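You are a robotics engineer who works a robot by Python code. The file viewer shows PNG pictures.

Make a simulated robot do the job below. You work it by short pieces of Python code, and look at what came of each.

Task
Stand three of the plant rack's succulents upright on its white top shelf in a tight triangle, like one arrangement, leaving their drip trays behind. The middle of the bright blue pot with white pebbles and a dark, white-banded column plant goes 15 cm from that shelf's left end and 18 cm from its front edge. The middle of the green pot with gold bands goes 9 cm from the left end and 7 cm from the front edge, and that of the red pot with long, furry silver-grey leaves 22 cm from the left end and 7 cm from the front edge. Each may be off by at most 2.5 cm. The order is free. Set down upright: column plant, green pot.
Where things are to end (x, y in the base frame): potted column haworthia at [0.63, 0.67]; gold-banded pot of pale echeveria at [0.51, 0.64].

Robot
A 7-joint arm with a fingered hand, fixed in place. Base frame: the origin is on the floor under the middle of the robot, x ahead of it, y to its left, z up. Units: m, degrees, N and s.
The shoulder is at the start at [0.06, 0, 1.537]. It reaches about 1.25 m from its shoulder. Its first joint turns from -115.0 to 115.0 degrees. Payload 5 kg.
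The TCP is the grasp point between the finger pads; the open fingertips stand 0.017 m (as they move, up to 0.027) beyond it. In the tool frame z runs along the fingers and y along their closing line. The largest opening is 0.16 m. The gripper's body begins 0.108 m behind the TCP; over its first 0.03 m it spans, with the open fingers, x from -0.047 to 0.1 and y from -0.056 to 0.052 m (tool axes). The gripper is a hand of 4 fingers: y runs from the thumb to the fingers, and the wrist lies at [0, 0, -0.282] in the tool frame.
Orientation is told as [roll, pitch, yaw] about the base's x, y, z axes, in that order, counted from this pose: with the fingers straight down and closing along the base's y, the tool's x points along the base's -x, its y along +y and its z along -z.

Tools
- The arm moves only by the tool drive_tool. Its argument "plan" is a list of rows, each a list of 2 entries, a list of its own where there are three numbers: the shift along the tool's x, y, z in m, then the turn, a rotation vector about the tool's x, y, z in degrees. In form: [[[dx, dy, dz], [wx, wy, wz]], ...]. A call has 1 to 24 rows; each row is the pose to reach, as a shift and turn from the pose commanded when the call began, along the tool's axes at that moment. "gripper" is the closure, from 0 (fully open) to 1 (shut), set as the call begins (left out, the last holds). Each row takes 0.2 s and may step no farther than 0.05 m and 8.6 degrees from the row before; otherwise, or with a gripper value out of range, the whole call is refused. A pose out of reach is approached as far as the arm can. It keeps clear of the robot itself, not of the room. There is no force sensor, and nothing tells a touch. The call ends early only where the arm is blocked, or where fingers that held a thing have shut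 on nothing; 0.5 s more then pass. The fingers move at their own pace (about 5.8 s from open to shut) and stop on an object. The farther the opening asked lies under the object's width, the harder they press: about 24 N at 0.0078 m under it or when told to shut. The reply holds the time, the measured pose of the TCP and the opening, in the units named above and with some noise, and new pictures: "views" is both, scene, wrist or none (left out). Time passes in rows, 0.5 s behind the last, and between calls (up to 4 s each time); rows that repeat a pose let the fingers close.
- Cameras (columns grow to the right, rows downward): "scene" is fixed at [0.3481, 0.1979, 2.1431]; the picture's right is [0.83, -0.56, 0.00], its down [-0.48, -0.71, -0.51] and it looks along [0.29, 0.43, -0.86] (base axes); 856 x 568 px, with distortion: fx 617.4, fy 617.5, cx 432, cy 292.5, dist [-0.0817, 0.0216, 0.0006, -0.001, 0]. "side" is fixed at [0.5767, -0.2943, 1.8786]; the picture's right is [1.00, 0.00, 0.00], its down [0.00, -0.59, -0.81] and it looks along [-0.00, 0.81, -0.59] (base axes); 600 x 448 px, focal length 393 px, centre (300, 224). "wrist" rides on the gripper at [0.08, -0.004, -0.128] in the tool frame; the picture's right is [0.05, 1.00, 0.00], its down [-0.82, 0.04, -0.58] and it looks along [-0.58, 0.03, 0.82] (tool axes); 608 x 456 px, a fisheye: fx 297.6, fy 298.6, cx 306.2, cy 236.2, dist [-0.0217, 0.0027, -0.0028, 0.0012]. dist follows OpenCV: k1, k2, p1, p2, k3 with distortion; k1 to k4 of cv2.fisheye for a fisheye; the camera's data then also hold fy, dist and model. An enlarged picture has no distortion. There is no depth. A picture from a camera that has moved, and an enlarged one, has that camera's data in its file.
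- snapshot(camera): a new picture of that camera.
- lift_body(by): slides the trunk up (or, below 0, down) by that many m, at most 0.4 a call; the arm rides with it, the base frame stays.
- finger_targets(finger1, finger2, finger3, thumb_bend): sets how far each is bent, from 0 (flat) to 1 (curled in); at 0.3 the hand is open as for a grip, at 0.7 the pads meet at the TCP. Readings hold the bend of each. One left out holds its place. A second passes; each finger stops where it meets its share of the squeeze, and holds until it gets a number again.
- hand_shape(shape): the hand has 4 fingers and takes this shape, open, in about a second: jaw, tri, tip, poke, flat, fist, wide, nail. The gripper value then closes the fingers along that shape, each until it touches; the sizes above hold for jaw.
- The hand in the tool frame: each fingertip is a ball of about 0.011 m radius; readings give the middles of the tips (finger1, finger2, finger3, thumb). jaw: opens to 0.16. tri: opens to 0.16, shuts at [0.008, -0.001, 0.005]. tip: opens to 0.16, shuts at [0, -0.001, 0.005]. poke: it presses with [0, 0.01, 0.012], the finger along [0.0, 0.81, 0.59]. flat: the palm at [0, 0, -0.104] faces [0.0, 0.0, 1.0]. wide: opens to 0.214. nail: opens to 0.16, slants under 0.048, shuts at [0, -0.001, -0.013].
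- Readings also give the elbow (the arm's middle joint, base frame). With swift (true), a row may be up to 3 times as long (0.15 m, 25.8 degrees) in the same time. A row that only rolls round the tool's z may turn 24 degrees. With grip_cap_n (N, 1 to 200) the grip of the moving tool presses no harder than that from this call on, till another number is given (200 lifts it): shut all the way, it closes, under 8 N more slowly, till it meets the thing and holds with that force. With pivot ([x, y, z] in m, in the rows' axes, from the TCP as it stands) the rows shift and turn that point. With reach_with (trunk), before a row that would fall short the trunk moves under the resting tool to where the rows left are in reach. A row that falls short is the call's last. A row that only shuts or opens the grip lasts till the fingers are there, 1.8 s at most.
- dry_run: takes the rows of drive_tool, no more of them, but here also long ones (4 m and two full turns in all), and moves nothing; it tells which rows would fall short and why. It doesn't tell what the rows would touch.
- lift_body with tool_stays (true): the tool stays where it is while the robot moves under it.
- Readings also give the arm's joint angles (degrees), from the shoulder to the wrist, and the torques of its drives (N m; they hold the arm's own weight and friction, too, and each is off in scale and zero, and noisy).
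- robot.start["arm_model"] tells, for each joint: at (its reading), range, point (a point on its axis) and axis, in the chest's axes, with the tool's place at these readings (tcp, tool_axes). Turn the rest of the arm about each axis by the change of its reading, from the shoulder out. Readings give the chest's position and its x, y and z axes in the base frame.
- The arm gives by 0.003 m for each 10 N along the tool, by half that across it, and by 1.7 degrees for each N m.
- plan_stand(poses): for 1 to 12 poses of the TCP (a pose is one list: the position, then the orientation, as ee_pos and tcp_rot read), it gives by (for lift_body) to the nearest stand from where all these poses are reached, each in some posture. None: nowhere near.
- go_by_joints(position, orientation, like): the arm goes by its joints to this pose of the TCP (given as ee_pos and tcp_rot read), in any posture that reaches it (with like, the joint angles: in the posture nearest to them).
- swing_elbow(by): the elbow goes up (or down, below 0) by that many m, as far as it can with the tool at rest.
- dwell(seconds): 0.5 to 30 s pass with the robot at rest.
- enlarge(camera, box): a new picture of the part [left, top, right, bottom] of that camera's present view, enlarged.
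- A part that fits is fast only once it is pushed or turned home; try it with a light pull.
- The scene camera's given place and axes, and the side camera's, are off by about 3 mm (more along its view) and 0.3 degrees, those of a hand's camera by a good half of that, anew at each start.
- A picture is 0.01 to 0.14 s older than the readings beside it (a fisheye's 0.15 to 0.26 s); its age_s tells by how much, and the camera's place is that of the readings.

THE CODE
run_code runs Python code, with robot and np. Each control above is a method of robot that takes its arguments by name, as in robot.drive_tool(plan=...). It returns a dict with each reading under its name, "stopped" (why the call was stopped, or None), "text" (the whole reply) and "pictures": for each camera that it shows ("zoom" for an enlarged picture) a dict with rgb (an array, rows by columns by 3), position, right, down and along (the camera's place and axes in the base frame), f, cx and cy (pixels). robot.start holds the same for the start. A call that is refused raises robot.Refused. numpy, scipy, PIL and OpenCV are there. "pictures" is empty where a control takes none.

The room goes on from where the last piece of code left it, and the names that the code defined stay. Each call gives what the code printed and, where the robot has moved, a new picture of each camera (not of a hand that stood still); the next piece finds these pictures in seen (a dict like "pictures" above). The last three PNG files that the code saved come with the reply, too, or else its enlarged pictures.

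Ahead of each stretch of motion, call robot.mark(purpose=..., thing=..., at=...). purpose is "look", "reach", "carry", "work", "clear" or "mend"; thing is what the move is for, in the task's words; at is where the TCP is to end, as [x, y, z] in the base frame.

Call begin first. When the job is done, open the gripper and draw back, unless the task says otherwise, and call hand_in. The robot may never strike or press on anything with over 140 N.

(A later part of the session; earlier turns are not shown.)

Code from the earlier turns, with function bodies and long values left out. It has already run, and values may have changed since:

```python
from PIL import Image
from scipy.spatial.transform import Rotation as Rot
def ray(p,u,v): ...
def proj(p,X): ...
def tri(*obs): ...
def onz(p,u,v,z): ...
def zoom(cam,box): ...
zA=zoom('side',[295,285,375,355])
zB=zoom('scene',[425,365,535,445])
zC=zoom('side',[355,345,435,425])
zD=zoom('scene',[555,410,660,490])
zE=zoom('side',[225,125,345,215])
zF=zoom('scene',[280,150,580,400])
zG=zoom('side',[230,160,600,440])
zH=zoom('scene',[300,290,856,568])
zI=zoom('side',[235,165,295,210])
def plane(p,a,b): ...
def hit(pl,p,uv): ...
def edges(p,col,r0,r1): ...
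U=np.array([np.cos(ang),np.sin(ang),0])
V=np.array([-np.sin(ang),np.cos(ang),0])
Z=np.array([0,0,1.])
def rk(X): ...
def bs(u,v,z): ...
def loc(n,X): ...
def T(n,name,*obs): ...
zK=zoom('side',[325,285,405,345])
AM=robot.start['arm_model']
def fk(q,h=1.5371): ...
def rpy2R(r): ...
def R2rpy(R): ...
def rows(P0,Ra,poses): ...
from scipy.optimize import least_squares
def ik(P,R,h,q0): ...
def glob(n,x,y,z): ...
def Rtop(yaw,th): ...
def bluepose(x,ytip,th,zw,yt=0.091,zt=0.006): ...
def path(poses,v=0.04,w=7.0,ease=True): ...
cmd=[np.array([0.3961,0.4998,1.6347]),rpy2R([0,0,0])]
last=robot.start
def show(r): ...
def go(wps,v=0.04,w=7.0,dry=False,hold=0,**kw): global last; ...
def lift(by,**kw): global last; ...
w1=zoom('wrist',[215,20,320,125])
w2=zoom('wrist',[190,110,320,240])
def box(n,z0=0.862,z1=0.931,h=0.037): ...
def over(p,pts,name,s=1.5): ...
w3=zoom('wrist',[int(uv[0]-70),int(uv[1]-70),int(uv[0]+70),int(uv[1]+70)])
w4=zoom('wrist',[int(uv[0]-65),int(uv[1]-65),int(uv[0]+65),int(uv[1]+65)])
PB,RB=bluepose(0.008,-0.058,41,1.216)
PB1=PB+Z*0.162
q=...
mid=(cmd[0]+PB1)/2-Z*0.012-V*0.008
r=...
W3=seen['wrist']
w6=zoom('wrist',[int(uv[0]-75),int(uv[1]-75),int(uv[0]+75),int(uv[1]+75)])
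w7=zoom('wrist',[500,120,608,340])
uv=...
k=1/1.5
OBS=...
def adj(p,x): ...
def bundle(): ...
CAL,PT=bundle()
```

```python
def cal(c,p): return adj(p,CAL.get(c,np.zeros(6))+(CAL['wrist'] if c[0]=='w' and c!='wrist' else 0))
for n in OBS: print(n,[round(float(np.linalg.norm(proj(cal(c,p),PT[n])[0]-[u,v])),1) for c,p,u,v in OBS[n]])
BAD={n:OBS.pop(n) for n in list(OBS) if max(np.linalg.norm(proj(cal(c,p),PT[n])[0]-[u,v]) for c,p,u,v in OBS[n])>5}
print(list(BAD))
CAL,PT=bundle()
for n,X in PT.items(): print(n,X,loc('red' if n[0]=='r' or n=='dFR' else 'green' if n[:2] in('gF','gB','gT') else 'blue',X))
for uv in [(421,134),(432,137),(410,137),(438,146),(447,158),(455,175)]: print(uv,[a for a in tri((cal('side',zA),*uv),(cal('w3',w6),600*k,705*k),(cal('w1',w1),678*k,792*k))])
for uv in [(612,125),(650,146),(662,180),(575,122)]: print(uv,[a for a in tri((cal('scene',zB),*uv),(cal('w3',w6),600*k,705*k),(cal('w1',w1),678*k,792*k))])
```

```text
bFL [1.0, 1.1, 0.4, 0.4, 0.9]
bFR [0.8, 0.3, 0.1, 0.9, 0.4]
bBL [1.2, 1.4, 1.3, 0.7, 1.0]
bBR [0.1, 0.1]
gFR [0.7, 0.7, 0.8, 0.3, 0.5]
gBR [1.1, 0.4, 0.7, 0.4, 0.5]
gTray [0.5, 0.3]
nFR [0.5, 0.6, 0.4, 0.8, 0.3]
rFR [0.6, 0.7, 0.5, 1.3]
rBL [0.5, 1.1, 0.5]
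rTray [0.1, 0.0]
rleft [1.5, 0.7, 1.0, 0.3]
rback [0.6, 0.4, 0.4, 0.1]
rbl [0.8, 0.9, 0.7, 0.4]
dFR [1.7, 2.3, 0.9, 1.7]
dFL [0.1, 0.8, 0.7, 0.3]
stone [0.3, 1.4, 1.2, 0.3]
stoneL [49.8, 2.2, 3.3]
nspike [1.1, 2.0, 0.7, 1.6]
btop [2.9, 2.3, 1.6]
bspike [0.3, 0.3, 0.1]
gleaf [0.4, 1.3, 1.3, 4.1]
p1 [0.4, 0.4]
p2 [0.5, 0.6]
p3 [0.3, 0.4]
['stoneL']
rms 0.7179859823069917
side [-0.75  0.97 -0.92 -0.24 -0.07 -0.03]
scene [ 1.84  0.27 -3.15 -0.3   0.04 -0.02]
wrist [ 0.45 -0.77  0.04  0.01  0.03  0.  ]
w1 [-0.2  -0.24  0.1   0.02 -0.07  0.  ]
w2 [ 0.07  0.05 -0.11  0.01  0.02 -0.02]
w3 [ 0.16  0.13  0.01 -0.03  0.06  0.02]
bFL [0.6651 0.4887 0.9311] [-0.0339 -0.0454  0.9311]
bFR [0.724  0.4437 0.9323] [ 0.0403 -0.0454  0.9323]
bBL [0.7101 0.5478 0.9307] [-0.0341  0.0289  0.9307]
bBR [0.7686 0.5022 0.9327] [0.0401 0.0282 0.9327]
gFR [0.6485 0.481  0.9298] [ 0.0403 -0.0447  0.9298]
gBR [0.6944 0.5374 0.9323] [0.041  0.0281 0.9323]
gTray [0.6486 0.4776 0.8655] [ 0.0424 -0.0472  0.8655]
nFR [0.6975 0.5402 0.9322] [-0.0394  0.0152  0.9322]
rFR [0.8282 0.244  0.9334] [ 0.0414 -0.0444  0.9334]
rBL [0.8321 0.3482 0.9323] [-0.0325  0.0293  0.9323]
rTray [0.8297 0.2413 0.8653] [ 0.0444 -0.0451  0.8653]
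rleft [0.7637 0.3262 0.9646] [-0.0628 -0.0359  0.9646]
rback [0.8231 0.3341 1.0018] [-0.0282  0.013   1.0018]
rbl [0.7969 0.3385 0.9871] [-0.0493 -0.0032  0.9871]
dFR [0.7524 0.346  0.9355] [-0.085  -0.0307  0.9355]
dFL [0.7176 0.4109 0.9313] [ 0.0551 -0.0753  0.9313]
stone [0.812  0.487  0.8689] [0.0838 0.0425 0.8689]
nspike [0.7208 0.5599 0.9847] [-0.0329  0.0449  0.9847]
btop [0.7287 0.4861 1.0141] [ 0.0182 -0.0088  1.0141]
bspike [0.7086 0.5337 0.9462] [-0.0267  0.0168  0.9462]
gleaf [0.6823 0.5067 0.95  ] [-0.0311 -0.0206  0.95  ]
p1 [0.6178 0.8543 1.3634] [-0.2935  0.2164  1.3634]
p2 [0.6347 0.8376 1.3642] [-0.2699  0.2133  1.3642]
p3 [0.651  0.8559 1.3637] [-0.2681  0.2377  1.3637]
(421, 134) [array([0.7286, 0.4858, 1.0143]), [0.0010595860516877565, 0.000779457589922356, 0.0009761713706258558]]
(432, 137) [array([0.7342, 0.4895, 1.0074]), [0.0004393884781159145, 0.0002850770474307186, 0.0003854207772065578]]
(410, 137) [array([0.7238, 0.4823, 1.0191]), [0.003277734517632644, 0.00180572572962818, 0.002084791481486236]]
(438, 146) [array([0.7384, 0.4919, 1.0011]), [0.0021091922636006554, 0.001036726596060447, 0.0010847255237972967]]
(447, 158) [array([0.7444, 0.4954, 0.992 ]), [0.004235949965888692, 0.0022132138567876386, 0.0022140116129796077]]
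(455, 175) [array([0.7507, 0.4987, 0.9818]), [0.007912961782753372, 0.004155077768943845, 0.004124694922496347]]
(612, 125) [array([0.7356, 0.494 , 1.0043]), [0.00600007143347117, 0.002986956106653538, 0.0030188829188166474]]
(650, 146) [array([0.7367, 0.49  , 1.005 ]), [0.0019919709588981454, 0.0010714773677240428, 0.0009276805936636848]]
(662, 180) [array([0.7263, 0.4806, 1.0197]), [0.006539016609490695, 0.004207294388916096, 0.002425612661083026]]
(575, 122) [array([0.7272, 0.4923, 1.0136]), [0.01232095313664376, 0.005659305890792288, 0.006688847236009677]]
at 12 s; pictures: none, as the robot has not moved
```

```python
pots={'blue':(np.array([0.7170,0.4956,0]),-37.5),'green':(np.array([0.6426,0.5324,0]),-38.6),'red':(np.array([0.8302,0.2961,0]),-47.1)}
g_,h_=cal('side',zG),cal('scene',zH)
pl=plane(g_,(60,48.6),(590,350.0)); print('white front',[rk(hit(pl,h_,uv)) for uv in [(80,179),(450,245.2),(840,315)]])
pl=plane(g_,(60,54.5),(590,360.5)); print('rail top front',[rk(hit(pl,h_,uv)) for uv in [(80,190.7),(450,257.2),(840,327.6)]])
pl=plane(g_,(60,65.9),(590,380.8)); print('rail bottom',[rk(hit(pl,h_,uv)) for uv in [(80,200.2),(450,267.3),(840,338)]])
print('left',[rk(onz(cal('side',zI),*uv,1.3415)) for uv in [(156,147),(470,3),(152,103),(370,3)]])
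wp=[bluepose(0.008,-0.025,38,1.275),bluepose(0.008,0.04,34,1.232)]
q=np.array(last['joint angles'])
for P,R in go(wp,dry=True,v=0.03):
    q,e=ik(P,R,1.0727,q);_,_,pts,ax=fk(q,1.0727);print(q.round(0),rk(pts[5]),'tip',loc('blue',P+R@[0,.091,.006]),'thumb',loc('blue',P+R@[0,-.092,.004]),'cam',loc('blue',P+R@[.08,0,-.128]))
r=go(wp,v=0.03)
```

```text
white front [array([0.0933, 0.0097, 1.3386]), array([0.4547, 0.009 , 1.3407]), array([0.8043, 0.0082, 1.3428])]
rail top front [array([ 0.0967, -0.003 ,  1.3393]), array([ 0.4553, -0.0032,  1.3409]), array([ 0.8023, -0.004 ,  1.343 ])]
rail bottom [array([ 0.0941, -0.0031,  1.3165]), array([ 0.4607, -0.0036,  1.3183]), array([ 0.8157, -0.0041,  1.3199])]
left [array([0.0275, 0.0194, 1.3415]), array([0.0258, 0.1377, 1.3415]), array([0.0073, 0.0341, 1.3415]), array([0.0053, 0.1169, 1.3415])]
8 rows; max step 0.029128269652759657 1.4204274661234058
every row is in reach
fingertips at the last pose, as now bent (base frame): [[0.723, 0.541, 1.044], [0.747, 0.522, 1.044], [0.771, 0.504, 1.044], [0.654, 0.402, 0.944]]
[-28.   9.  -0. 112.  39.  26. -56.] [ 0.3763 -0.1873  1.3548] tip [ 0.005  -0.0489  1.1962] thumb [ 0.0052 -0.1888  1.0782] cam [-0.0748 -0.2054  1.2383]
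[-28.  11.   0. 113.  42.  24. -59.] [ 0.376  -0.1814  1.328 ] tip [ 0.0056 -0.0448  1.1665] thumb [ 0.0057 -0.186   1.0502] cam [-0.0743 -0.2008  1.2104]
[-28.  13.   0. 114.  44.  22. -61.] [ 0.3756 -0.1723  1.3041] tip [ 0.0065 -0.038   1.1392] thumb [ 0.0066 -0.1808  1.0247] cam [-0.0734 -0.1933  1.1852]
[-29.  16.   0. 113.  45.  21. -63.] [ 0.375  -0.1609  1.2831] tip [ 0.0076 -0.0292  1.1143] thumb [ 0.0076 -0.1738  1.0021] cam [-0.0724 -0.1838  1.1627]
[-29.  18.   0. 112.  45.  20. -62.] [ 0.3739 -0.1467  1.2651] tip [ 0.0084 -0.018   1.0918] thumb [ 0.0084 -0.1646  0.9822] cam [-0.0716 -0.1717  1.143 ]
[-30.  21.  -0. 110.  43.  19. -59.] [ 0.3709 -0.1239  1.2497] tip [0.0085 0.0013 1.0712] thumb [ 0.0085 -0.1476  0.9648] cam [-0.0715 -0.1513  1.1256]
[-31.  25.  -0. 106.  38.  20. -54.] [ 0.3667 -0.0946  1.2371] tip [0.0082 0.0263 1.0526] thumb [ 0.0082 -0.1252  0.9499] cam [-0.0718 -0.1249  1.1108]
[-32.  27.  -0. 104.  35.  20. -51.] [ 0.3644 -0.0786  1.2318] tip [0.008  0.04   1.0441] thumb [ 0.008  -0.1128  0.9434] cam [-0.072  -0.1104  1.1043]
8 rows; max step 0.029128269652759657 1.4204274661234058
{'stopped': None, 'time_s': 13.7, 'ee_pos': [0.6999, 0.4605, 0.9975], 'tcp_rot': [33.7, 0.0, -37.3], 'gripper_width': 0.16, 'bend': [0.3, 0.3, 0.3, 0.3], 'fingertips': [[0.0298, 0.0901, 0.0063], [-0.001, 0.0907, 0.006], [-0.0302, 0.0901, 0.0063], [-0.0002, -0.0918, 0.0044]], 'joint angles': [-34.8, 26.6, -3.9, 104.1, 38.5, 21.5, -53.6], 'joint torques': [-1.17, -26.43, -0.09, -15.93, 0.44, -1.08, 0.02], 'elbow': [0.2779, 0.1491, 1.4998], 'chest position': [-0.0007, 0.0004, 1.0727]}
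cmd [0.6997 0.4599 0.9982] [ 34.    0.  -37.5] err [ 0.0002  0.0006 -0.0007]
at 14 s; pictures: scene, wrist, side
```

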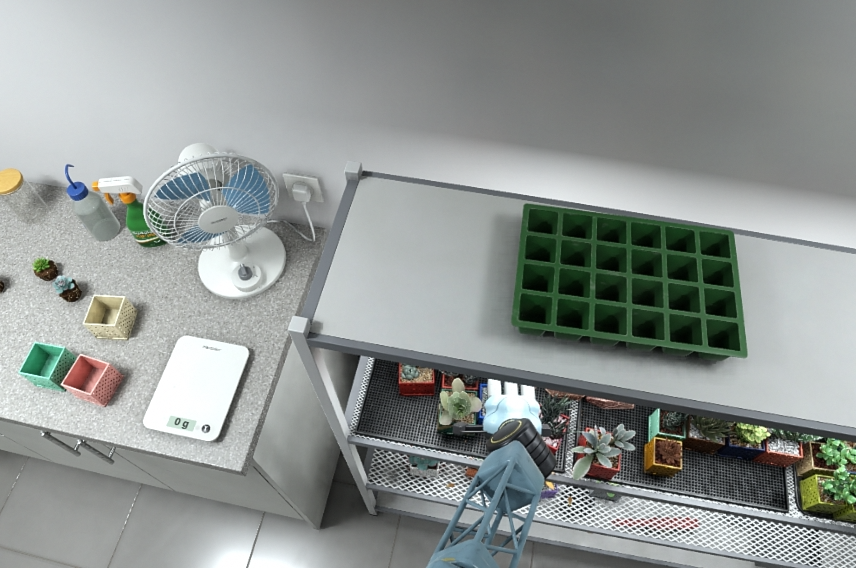

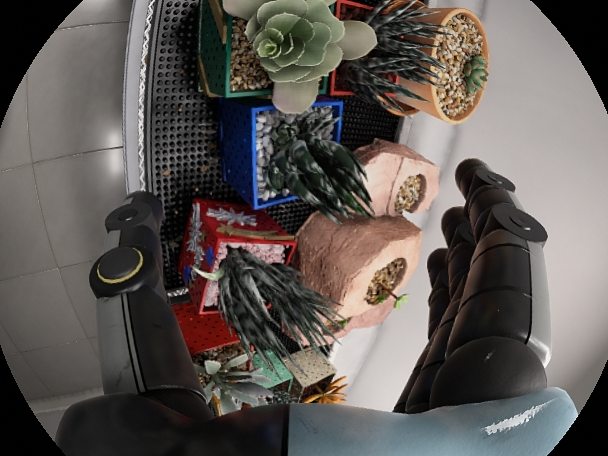

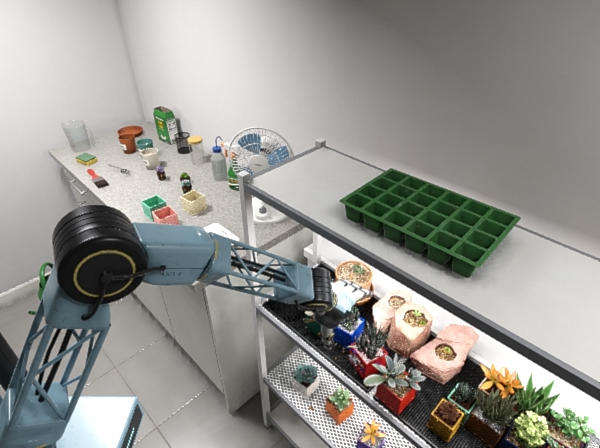

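```python
W4=seen['wrist']
def swivel(q,h):
    _,_,p,_=fk(q,h);s,e,w=p[1],p[3],p[5];a=(w-s)/np.linalg.norm(w-s);up=Z-a*a[2];up/=np.linalg.norm(up);lf=np.cross(up,a)
    return np.degrees(np.arctan2((e-s)@lf,(e-s)@up))
def iks(P,R,h,q0,phi):
    lo,hi=np.array(AM['range']).T
    def f(q):
        p,r,pts,_=fk(q,h)
        return np.r_[(p-P)*100,Rot.from_matrix(r@R.T).as_rotvec()*30,(swivel(q,h)-phi)*0.05]
    s=least_squares(f,np.clip(q0,lo+.01,hi-.01),bounds=(lo,hi));return s.x,np.linalg.norm(s.fun[:6])
h=1.0727
print(swivel(last['joint angles'],h))
for phi in (55,65,75,-65):
    q=np.array(last['joint angles'])
    for f_ in np.linspace(0,phi,6)[1:]: q,e=iks(*cmd,h,q,f_)
    print('phi',phi)
    for P,R in [tuple(cmd),bluepose(0.003,0.091,0,1.207),bluepose(0.003,0.091-.06,0,1.222),bluepose(0.003,0.091-.23,0,1.24)]:
        q,e=iks(P,R,h,q,phi);_,_,pts,ax=fk(q,h);print(q.round(0),round(e,3),pts[3],rk(pts[3])[:2],'slope',np.degrees(np.arcsin(-ax[4][2])).round(1))
w8=zoom('wrist',[205,60,405,260]);over(cal('wrist',w8),np.r_[box('blue',0.864,0.9317),[PT['nspike']]],'a.png')
```

```text
1.7811329778825828
phi 55
[-82.  55. -77. 104.  92.  61. -80.] 0.0 [0.1626 0.401  1.3546] [ 0.0064 -0.345 ] slope 18.4
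[-67.  63. -65.  70.  56.  78. -46.] 0.0 [0.2712 0.4042 1.2795] [ 0.0807 -0.2656] slope 12.1
[-72.  60. -69.  82.  56.  76. -52.] 0.0 [0.2305 0.4063 1.3107] [ 0.0505 -0.2931] slope 14.1
[-84.  53. -80. 109.  57.  71. -68.] 0.0 [0.1425 0.3976 1.3657] [-0.0054 -0.3615] slope 18.8
phi 65
[-83.  62. -85. 104.  98.  69. -79.] 0.0 [0.1574 0.4338 1.3031] [-0.0205 -0.3255] slope 11.3
[-69.  69. -74.  70.  64.  83. -49.] 0.0 [0.2633 0.4245 1.2436] [ 0.0608 -0.257 ] slope 6.9
[-75.  66. -77.  82.  64.  82. -55.] 0.0 [0.2227 0.431  1.2688] [ 0.0275 -0.2811] slope 8.2
[-85.  61. -87. 109.  63.  78. -73.] 0.0 [0.1387 0.4324 1.3127] [-0.0327 -0.3397] slope 11.5
phi 75
[-83.  70. -91. 104. 103.  77. -78.] 0.0 [0.1582 0.4589 1.2473] [-0.0377 -0.3072] slope 3.8
[-71.  74. -83.  70.  72.  89. -51.] 0.0 [0.2598 0.4397 1.2047] [ 0.0475 -0.2487] slope 1.4
[-76.  72. -85.  82.  72.  88. -58.] 0.0 [0.2201 0.4498 1.2235] [ 0.0123 -0.2697] slope 1.9
[-85.  69. -93. 109.  69.  86. -76.] 0.0 [0.1411 0.4592 1.2551] [-0.05   -0.3191] slope 3.8
phi -65
[ 20.  62.  85. 104. -84.  50.  37.] 0.0 [ 0.4917 -0.1083  1.3032] [ 0.5995 -0.4708] slope 11.3
[ -4.  69.  74.  70. -64.  83.  17.] 0.0 [0.5249 0.0755 1.2437] [ 0.4926 -0.3176] slope 6.9
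[  3.  66.  77.  82. -64.  82.  22.] 0.0 [0.5208 0.0153 1.2689] [ 0.5325 -0.363 ] slope 8.2
[ 23.  61.  87. 109. -63.  78.  30.] 0.0 [ 0.479  -0.1345  1.3127] [ 0.6091 -0.4983] slope 11.5
at 14 s; pictures: a.png
```

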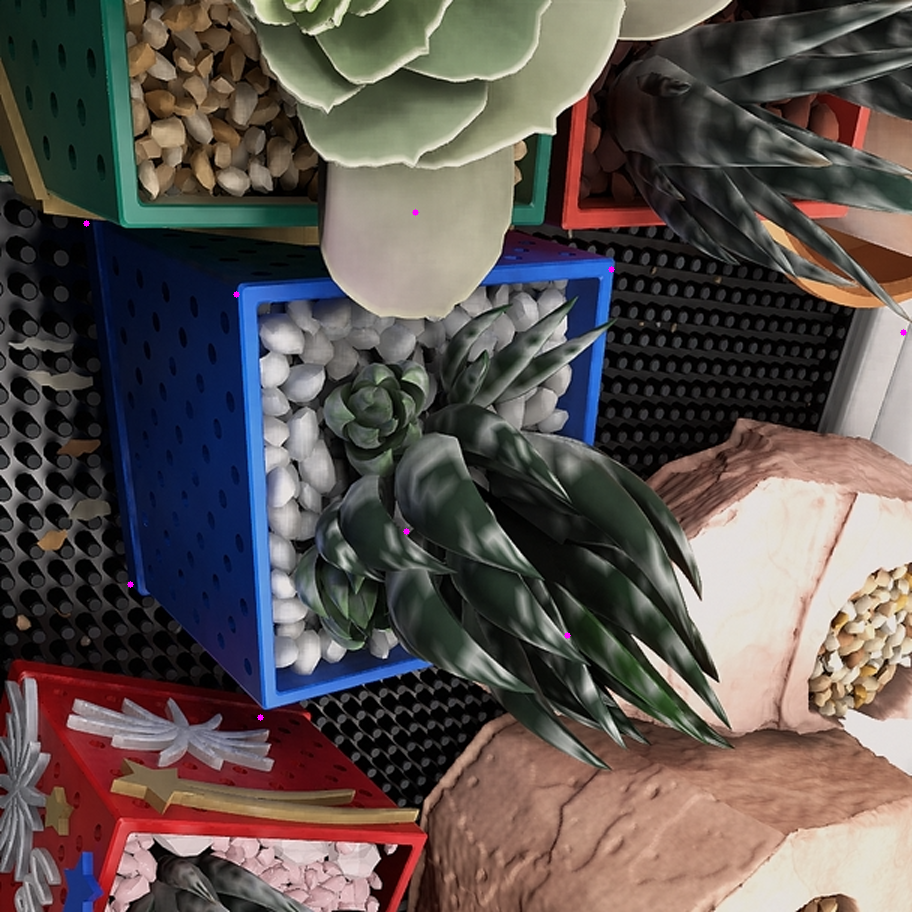

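```python
for n,uv in {'bFL':(238,283),'bFR':(265,709),'bBL':(614,258),'gFR':(120,226),'gBR':(543,225),'nFR':(564,229),'dFL':(119,818),'nspike':(911,324)}.items(): OBS[n].append(('w4',w8,uv[0]*k,uv[1]*k))
OBS['btop']=[('side',zA,432,137),('w1',w1,678*k,792*k),('w3',w6,600*k,705*k),('w4',w8,735*k,748*k)]
CAL,PT=bundle()
for n,X in PT.items(): print(n,loc('red' if n[0]=='r' or n=='dFR' else 'green' if n[:2] in('gF','gB','gT') else 'blue',X))
r=robot.swing_elbow(by=-0.21);last=r;print(r['text']);print(swivel(r['joint angles'],r['chest position'][2]))
```

```text
rms 0.6752671594357547
side [-0.89  1.42 -1.7  -0.18 -0.1  -0.07]
scene [ 1.93  0.41 -3.29 -0.26 -0.03 -0.05]
wrist [ 0.57 -1.08  0.51  0.12  0.04  0.06]
w1 [-0.15 -0.23  0.07  0.03 -0.06  0.01]
w2 [ 0.1  -0.   -0.12  0.03  0.04 -0.02]
w3 [ 0.28 -0.14 -0.06  0.02  0.08  0.02]
w4 [-0.19  0.29  0.13 -0.05 -0.04  0.01]
bFL [-0.0382 -0.036   0.9305]
bFR [ 0.036  -0.0355  0.931 ]
bBL [-0.0386  0.0381  0.9307]
bBR [0.0356 0.0378 0.9322]
gFR [ 0.0355 -0.0362  0.9303]
gBR [0.0361 0.0372 0.9319]
gTray [ 0.0376 -0.0381  0.865 ]
nFR [-0.044   0.0244  0.9322]
rFR [ 0.0358 -0.0357  0.9322]
rBL [-0.0381  0.0381  0.9312]
rTray [ 0.0388 -0.0364  0.864 ]
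rleft [-0.0684 -0.0272  0.9638]
rback [-0.0338  0.0217  1.001 ]
rbl [-0.0549  0.0055  0.9863]
dFR [-0.0907 -0.022   0.9347]
dFL [ 0.0511 -0.0654  0.9301]
stone [0.0792 0.0524 0.8681]
nspike [-0.0373  0.0537  0.9851]
btop [0.0161 0.0074 1.0065]
bspike [-0.0312  0.0261  0.946 ]
gleaf [-0.0355 -0.0114  0.9498]
p1 [-0.2982  0.224   1.3645]
p2 [-0.2746  0.2211  1.3653]
p3 [-0.2729  0.2455  1.3647]
time_s: 17.7
ee_pos: [0.6998, 0.4607, 0.9974]
tcp_rot: [33.9, -0.1, -37.4]
gripper_width: 0.16
shape: jaw
bend: [0.3, 0.3, 0.3, 0.3]
fingertips: [[0.0298, 0.0901, 0.0063], [-0.001, 0.0907, 0.006], [-0.0302, 0.0901, 0.0063], [-0.0002, -0.0918, 0.0044]]
joint angles: [16.5, 50.0, 72.3, 104.2, -71.5, 36.9, 33.0]
joint torques: [-1.32, -24.82, 18.53, -11.58, -0.29, -1.57, 0.08]
elbow: [0.4461, -0.0759, 1.3851]
out of reach, approached as far as the arm can: row 1
trunk travel left (down, up): [-0.428, 0.562]
chest position: [-0.0002, -0.0002, 1.0746]
chest axes: [[1.0, 0.0, 0.0001], [0.0, 1.0, -0.0003], [-0.0001, 0.0003, 1.0]]
-48.77692202145663
at 18 s; pictures: scene, wrist, side
```

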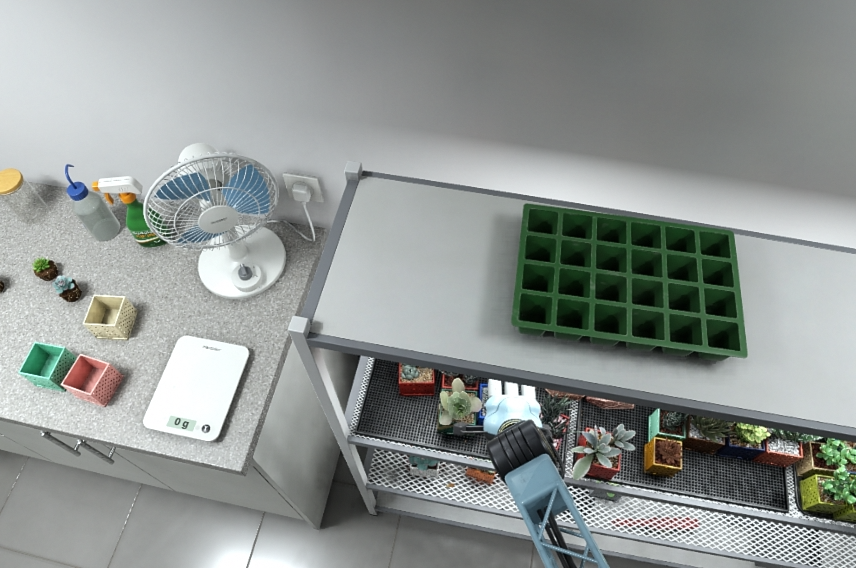

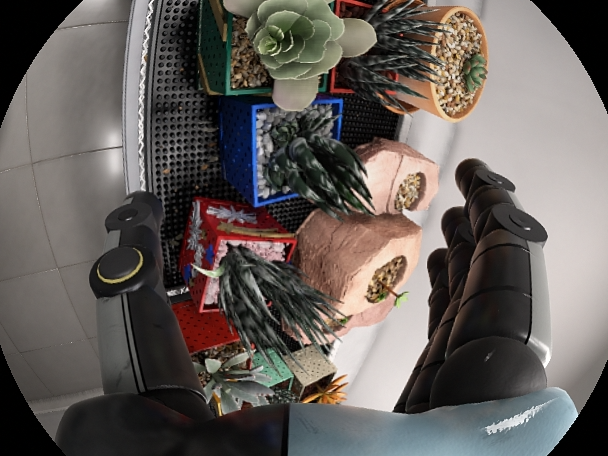

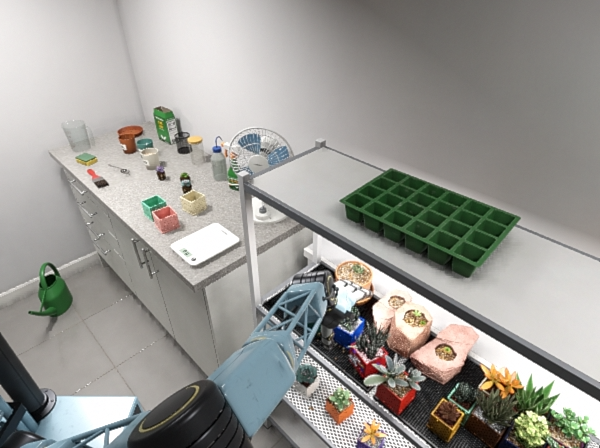

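```python
for n in pots: pots[n]=(glob(n,-0.0013,0.001,0),pots[n][1])
r=robot.swing_elbow(by=-0.11);last=r;print(r['text']);print(swivel(r['joint angles'],r['chest position'][2]))
```

```text
time_s: 19.2
ee_pos: [0.6999, 0.4604, 0.9976]
tcp_rot: [33.9, 0.0, -37.3]
gripper_width: 0.16
shape: jaw
bend: [0.3, 0.3, 0.3, 0.3]
fingertips: [[0.0298, 0.0901, 0.0063], [-0.001, 0.0907, 0.006], [-0.0302, 0.0901, 0.0063], [-0.0002, -0.0918, 0.0044]]
joint angles: [19.8, 65.0, 87.3, 104.1, -86.2, 53.0, 37.3]
joint torques: [-1.4, -26.66, 23.24, -7.71, -0.43, -1.58, 0.05]
elbow: [0.501, -0.1123, 1.2808]
trunk travel left (down, up): [-0.428, 0.562]
chest position: [-0.0001, -0.0002, 1.0731]
chest axes: [[1.0, 0.0, 0.0001], [0.0, 1.0, -0.0002], [-0.0001, 0.0002, 1.0]]
-68.95055548604579
at 19 s; pictures: scene, wrist, side
```

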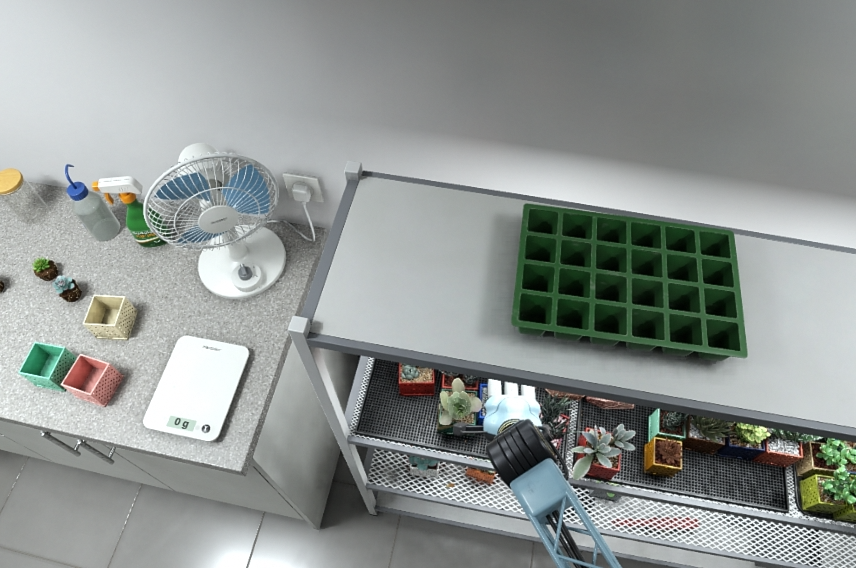

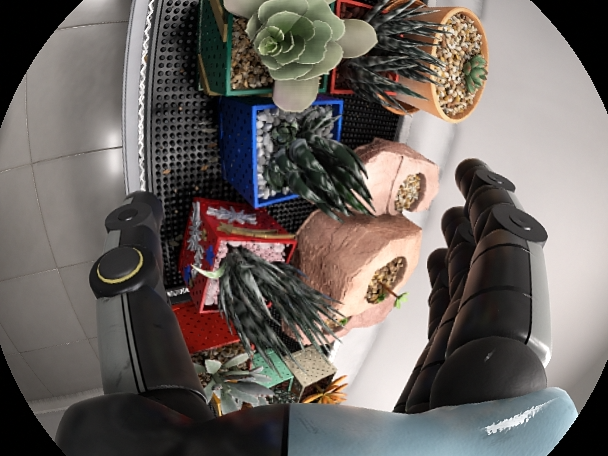

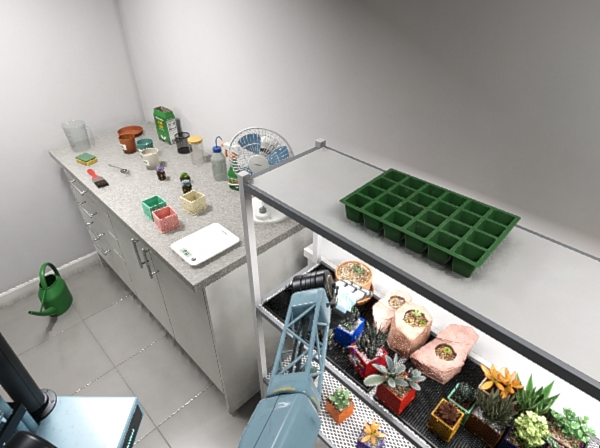

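```python
cK,c2=cal('side',zK),cal('w1',w2)
DS=[]
for a in [(312,262),(362,262),(388,258),(422,275),(440,312),(280,335),(220,365),(478,318),(497,368)]:
    for b in [(476,177),(559,247),(668,264),(703,294),(724,338),(722,383),(712,451),(689,484),(553,301),(565,371)]:
        X,e=tri((cK,*a),(c2,b[0]*k,b[1]*k))
        if e[0]<0.0012: print(a,b,loc('blue',X),round(e[0],4));DS.append(X)
wp=[bluepose(0.009,0.075,25,1.222),bluepose(0.009,0.089,13,1.217)]
for P,R in go(wp,dry=True,v=0.015,w=3.5):
    print('tip',loc('blue',P+R@[0,.091,.006]),'thumb',loc('blue',P+R@[0,-.092,.004]),'palm',loc('blue',P+R@[0,0,-.104]),rk(P+R@[0,0,-.282]))
r=go(wp,v=0.015,w=3.5);print(swivel(r['joint angles'],r['chest position'][2]))
```

```text
(312, 262) (668, 264) [ 0.071  -0.0258  1.0138] 0.0006
(362, 262) (703, 294) [ 0.0836 -0.0086  1.0072] 0.0003
(362, 262) (712, 451) [ 0.1011 -0.0508  1.0612] 0.0009
(388, 258) (724, 338) [ 0.0933 -0.0083  1.0162] 0.0003
(388, 258) (722, 383) [ 0.0985 -0.0217  1.0321] 0.0006
(422, 275) (724, 338) [0.1015 0.0074 0.9976] 0.0004
(422, 275) (722, 383) [ 0.1068 -0.0068  1.0146] 0.0007
(440, 312) (703, 294) [0.1034 0.0301 0.9577] 0.0011
(440, 312) (689, 484) [ 0.1251 -0.0315  1.0311] 0.0007
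(280, 335) (559, 247) [ 0.0703 -0.0431  0.9886] 0.0003
(280, 335) (553, 301) [ 0.0769 -0.0583  1.0078] 0.0008
(280, 335) (565, 371) [ 0.0848 -0.0742  1.0319] 0.001
(220, 365) (476, 177) [ 0.0541 -0.0573  0.9725] 0.0004
(478, 318) (712, 451) [ 0.1301 -0.0042  1.0063] 0.0002
(497, 368) (668, 264) [0.1171 0.0693 0.893 ] 0.0003
8 rows; max step 0.015440391943773375 3.259613810852157
every row is in reach
fingertips at the last pose, as now bent (base frame): [[0.753, 0.58, 0.957], [0.777, 0.562, 0.957], [0.801, 0.544, 0.957], [0.669, 0.421, 0.918]]
tip [0.0092 0.0462 1.0366] thumb [ 0.0092 -0.109   0.9395] palm [ 0.0092 -0.0898  1.0801] [ 0.3628 -0.0673  1.2299]
tip [0.0091 0.0594 1.0221] thumb [ 0.0091 -0.1002  0.9325] palm [ 0.0091 -0.0744  1.072 ] [ 0.3596 -0.0449  1.2263]
tip [0.009  0.0699 1.0084] thumb [ 0.009  -0.094   0.9269] palm [ 0.009  -0.0612  1.065 ] [ 0.3568 -0.0241  1.2234]
tip [0.009  0.0766 0.9959] thumb [ 0.009  -0.0912  0.9229] palm [ 0.009  -0.0514  1.0591] [ 0.3543 -0.0063  1.2215]
tip [0.009  0.0816 0.984 ] thumb [ 0.009  -0.0898  0.92  ] palm [ 0.009  -0.0429  1.0539] [0.352  0.0109 1.22  ]
tip [0.009  0.0857 0.9726] thumb [ 0.009  -0.0891  0.9181] palm [ 0.009  -0.0348  1.0492] [0.3497 0.0281 1.2186]
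tip [0.009  0.0883 0.9619] thumb [ 0.009  -0.0892  0.9175] palm [ 0.009  -0.0276  1.0452] [0.3475 0.0449 1.2174]
tip [0.009  0.089  0.9569] thumb [ 0.009  -0.0898  0.9176] palm [ 0.009  -0.0244  1.0436] [0.3464 0.053  1.217 ]
8 rows; max step 0.015440391943773375 3.259613810852157
{'stopped': None, 'time_s': 21.3, 'ee_pos': [0.7227, 0.4912, 0.9432], 'tcp_rot': [13.1, 0.0, -37.3], 'gripper_width': 0.16, 'bend': [0.3, 0.3, 0.3, 0.3], 'fingertips': [[0.0298, 0.0901, 0.0063], [-0.001, 0.0907, 0.006], [-0.0302, 0.0901, 0.0063], [-0.0002, -0.0918, 0.0044]], 'joint angles': [4.5, 68.6, 80.6, 82.7, -72.6, 71.9, 23.8], 'joint torques': [-2.22, -32.15, 23.31, -7.08, 0.02, -0.77, 0.04], 'elbow': [0.5293, 0.0056, 1.2486], 'chest position': [0.0006, 0.0014, 1.0739]}
cmd [0.7231 0.4909 0.9422] [ 13.    0.  -37.5] err [-0.0004  0.0003  0.001 ]
-69.1971346121985
at 21 s; pictures: scene, wrist, side
```

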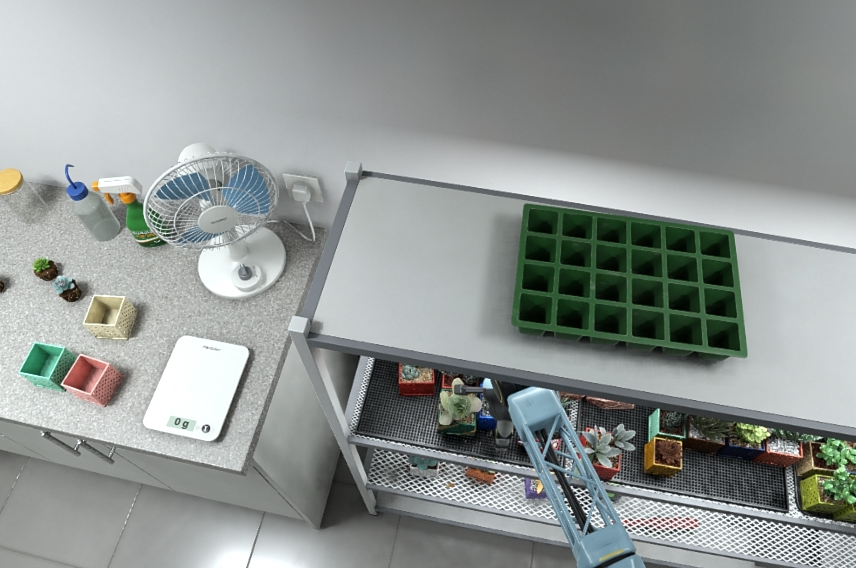

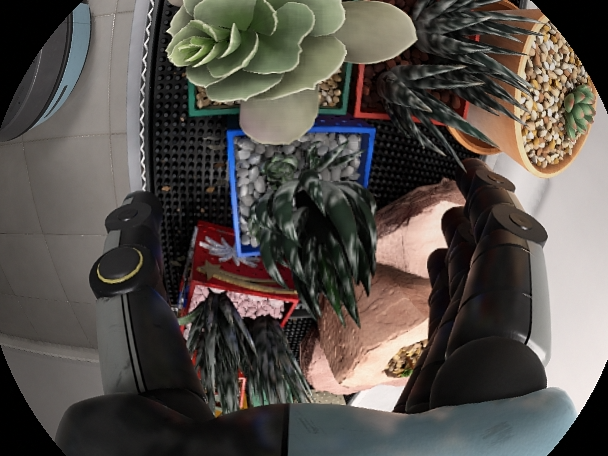

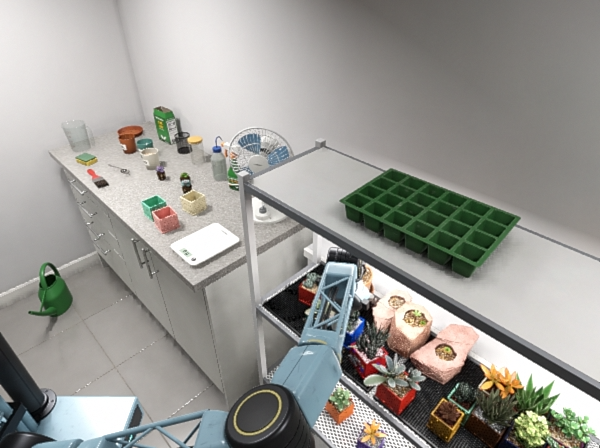

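```python
Rg=rpy2R([0,5,pots['blue'][1]])
Pg=glob('blue',0.0035,0.0,0.924)
print(loc('blue',Pg+Rg@[0,0,-0.1]),[loc('blue',Pg+Rg@[x,0.048,0.016]) for x in (.03,0,-.03)])
r=go([(Pg,Rg)],v=0.01,w=2.4,gripper=0.33);print(swivel(r['joint angles'],r['chest position'][2]))
w9=zoom('wrist',[130,50,480,400]);over(cal('wrist',w9),np.r_[box('blue',0.864,0.931),[PT['nspike']],np.array(r['ee_pos'])+np.array(r['fingertips'])@rpy2R(r['tcp_rot']).T],'a.png')
```

```text
[ 0.0122 -0.      1.0236] [array([-0.0278,  0.048 ,  0.9107]), array([0.0021, 0.048 , 0.9081]), array([0.032 , 0.048 , 0.9054])]
7 rows; max step 0.0031777524798828334 2.320755645421062
{'stopped': None, 'time_s': 23.1, 'ee_pos': [0.7185, 0.4959, 0.9248], 'tcp_rot': [0.0, 5.0, -37.7], 'gripper_width': 0.1049, 'bend': [0.45, 0.45, 0.45, 0.43], 'fingertips': [[0.03, 0.0615, 0.0075], [0.0004, 0.0607, 0.0076], [-0.0307, 0.0605, 0.0066], [0.0002, -0.0635, 0.0052]], 'joint angles': [-2.7, 72.5, 79.2, 68.7, -65.0, 85.3, 16.3], 'joint torques': [-1.29, -35.26, 20.85, -6.12, 0.15, -0.28, -0.02], 'elbow': [0.534, 0.0636, 1.219], 'chest position': [0.0005, 0.0006, 1.0758]}
cmd [0.7194 0.4951 0.924 ] [  0.    5.  -37.5] err [-0.0009  0.0008  0.0008]
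-71.53249909318275
at 23 s; pictures: scene, wrist, side, a.png
```

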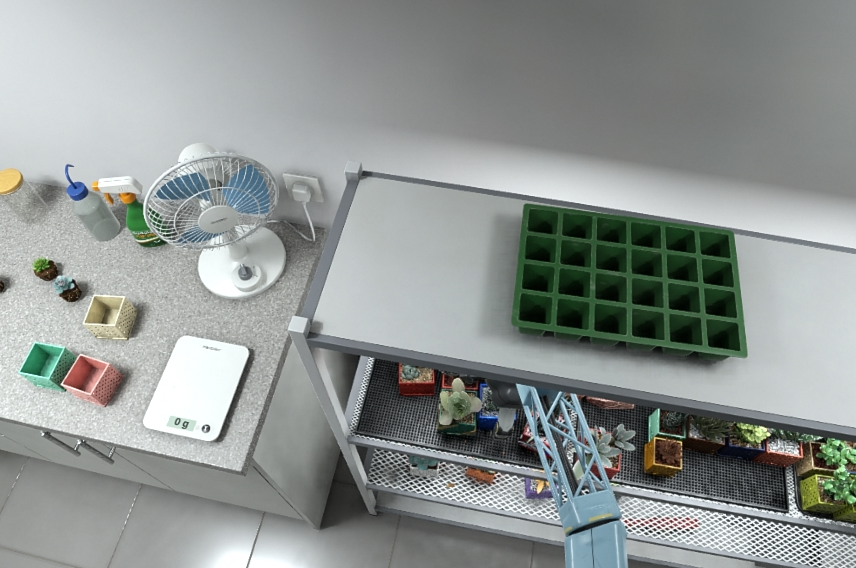

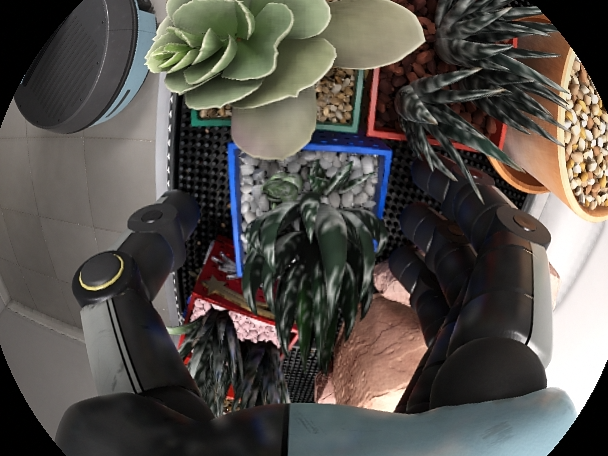

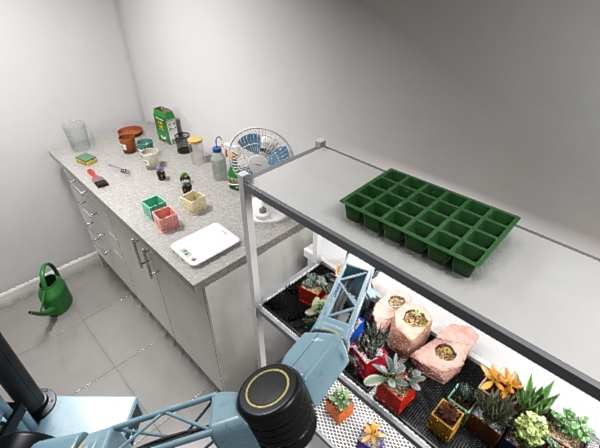

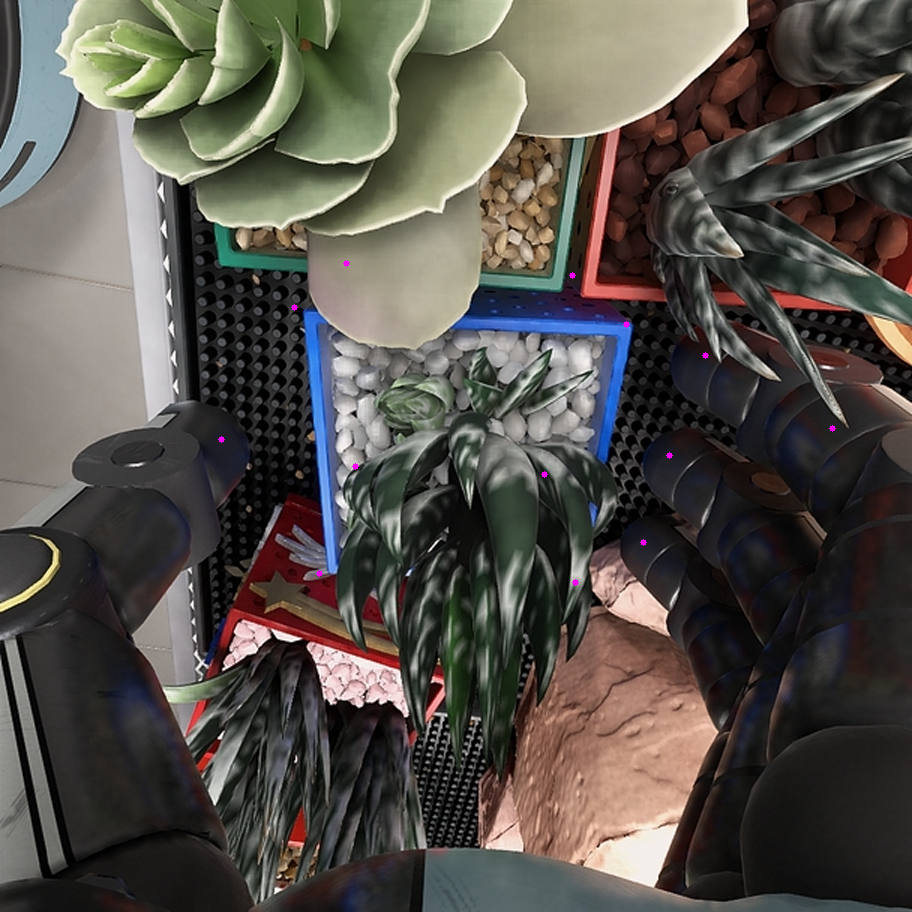

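```python
Pg=glob('blue',0.003,0.001,0.920)
r=go([(Pg,Rg)],v=0.01,hold=1,gripper=1.0,grip_cap_n=15);print(r['text'])
w10=zoom('wrist',[130,50,480,400]);over(cal('wrist',w10),np.r_[box('blue',0.864,0.931),np.array(r['ee_pos'])+np.array(r['fingertips'])@rpy2R(r['tcp_rot']).T],'a.png')
```

```text
3 rows; max step 0.0020766559657295256 9.01145639316998e-16
{'stopped': None, 'time_s': 24.2, 'ee_pos': [0.7205, 0.4962, 0.9204], 'tcp_rot': [0.0, 5.0, -37.7], 'gripper_width': 0.0872, 'bend': [0.5, 0.5, 0.5, 0.47], 'fingertips': [[0.0292, 0.0511, 0.0062], [-0.0003, 0.0508, 0.0058], [-0.0302, 0.0507, 0.0062], [0.0004, -0.0577, 0.0037]], 'joint angles': [-2.8, 72.7, 78.9, 68.7, -65.2, 85.0, 16.3], 'joint torques': [-1.12, -35.29, 21.2, -6.04, 0.22, -0.12, -0.02], 'elbow': [0.5382, 0.0661, 1.2141], 'chest position': [0.0005, 0.0006, 1.0758]}
cmd [0.7196 0.4962 0.92  ] [  0.    5.  -37.5] err [0.0009 0.     0.0004]
time_s: 24.2
ee_pos: [0.7205, 0.4962, 0.9204]
tcp_rot: [0.0, 5.0, -37.7]
gripper_width: 0.0872
shape: jaw
bend: [0.5, 0.5, 0.5, 0.47]
fingertips: [[0.0292, 0.0511, 0.0062], [-0.0003, 0.0508, 0.0058], [-0.0302, 0.0507, 0.0062], [0.0004, -0.0577, 0.0037]]
joint angles: [-2.8, 72.7, 78.9, 68.7, -65.2, 85.0, 16.3]
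joint torques: [-1.12, -35.29, 21.2, -6.04, 0.22, -0.12, -0.02]
elbow: [0.5382, 0.0661, 1.2141]
joints allow a turn about the tool's z of: [180.0, -190.0]
trunk travel left (down, up): [-0.428, 0.562]
chest position: [0.0005, 0.0006, 1.0758]
chest axes: [[1.0, 0.0, -0.0001], [0.0, 1.0, -0.0002], [0.0001, 0.0002, 1.0]]
at 24 s; pictures: scene, wrist, side, a.png
```

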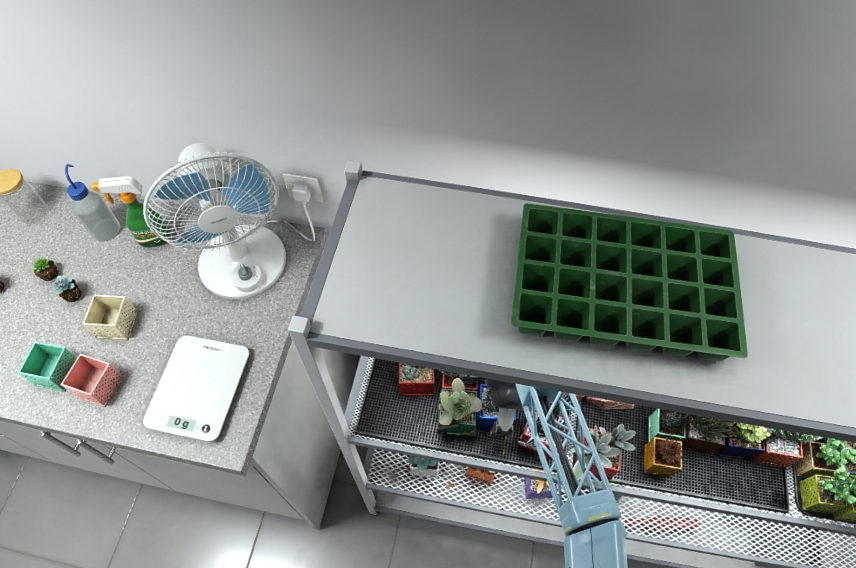

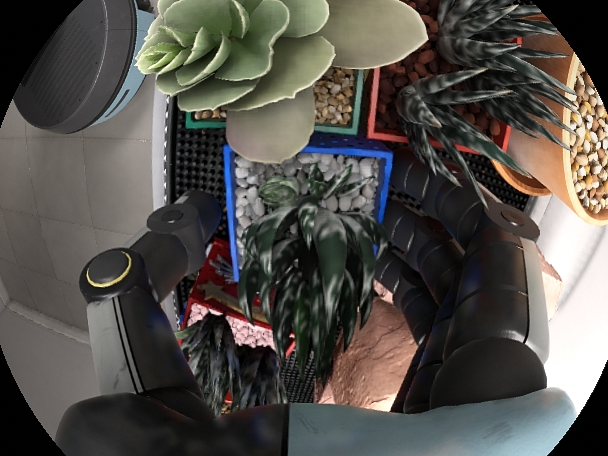

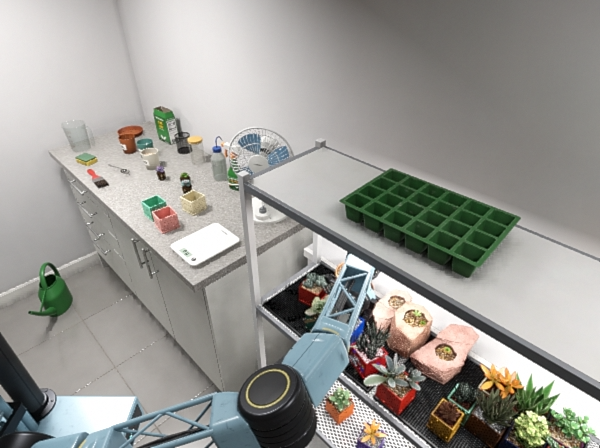

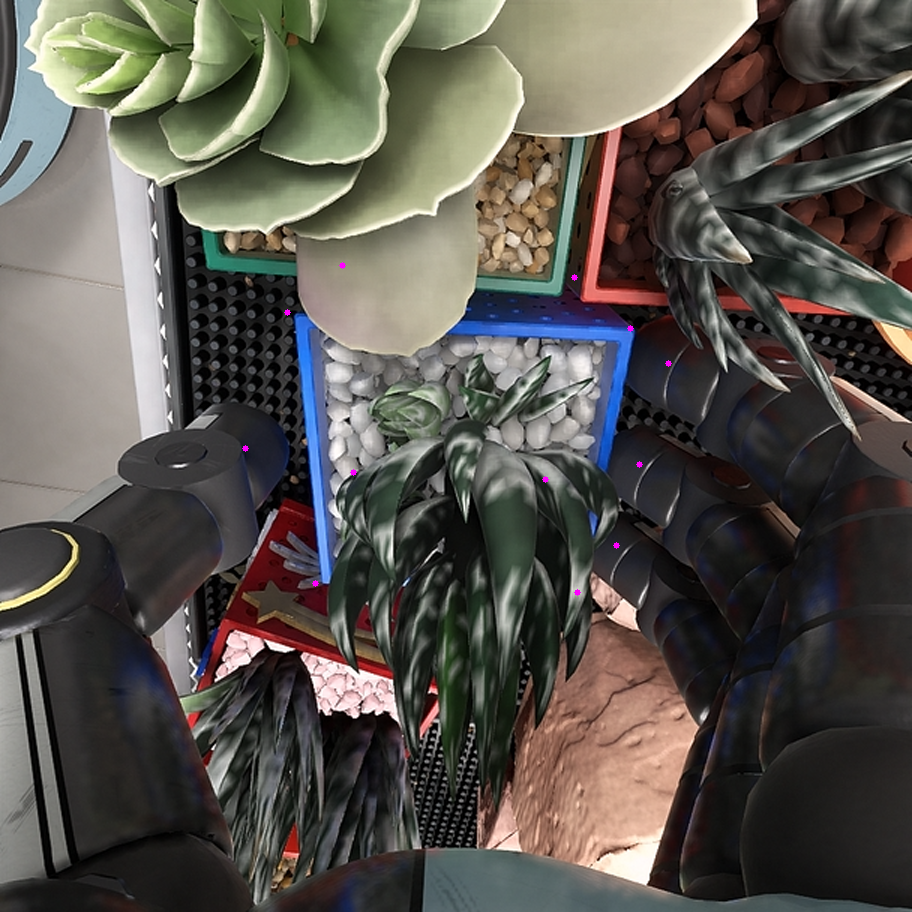

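```python
def grip(g,n=1,**kw):
    global last
    r=robot.drive_tool(plan=[[[0,0,0],[0,0,0]]]*n,gripper=g,**kw);last=r;show(r);return r
r=grip(1.0,n=3,grip_cap_n=15)
w10=zoom('wrist',[130,50,480,400]);over(cal('wrist',w10),np.r_[box('blue',0.864,0.931),np.array(r['ee_pos'])+np.array(r['fingertips'])@rpy2R(r['tcp_rot']).T],'a.png')
```

```text
{'stopped': None, 'time_s': 26.1, 'ee_pos': [0.7204, 0.4962, 0.92], 'tcp_rot': [0.1, 5.0, -37.7], 'gripper_width': 0.0697, 'bend': [0.53, 0.53, 0.53, 0.52], 'fingertips': [[0.0298, 0.0437, 0.0064], [0.0, 0.0446, 0.0055], [-0.029, 0.045, 0.0062], [0.0006, -0.049, 0.0036]], 'joint angles': [-2.7, 72.7, 78.9, 68.7, -65.1, 84.9, 16.4], 'joint torques': [-0.62, -35.88, 21.94, -6.42, 0.29, 0.28, 0.04], 'elbow': [0.536, 0.0629, 1.2149], 'chest position': [0.0007, 0.0008, 1.0758]}
cmd [0.7196 0.4962 0.92  ] [  0.    5.  -37.5] err [0.0008 0.     0.    ]
at 26 s; pictures: scene, wrist, side, a.png
```

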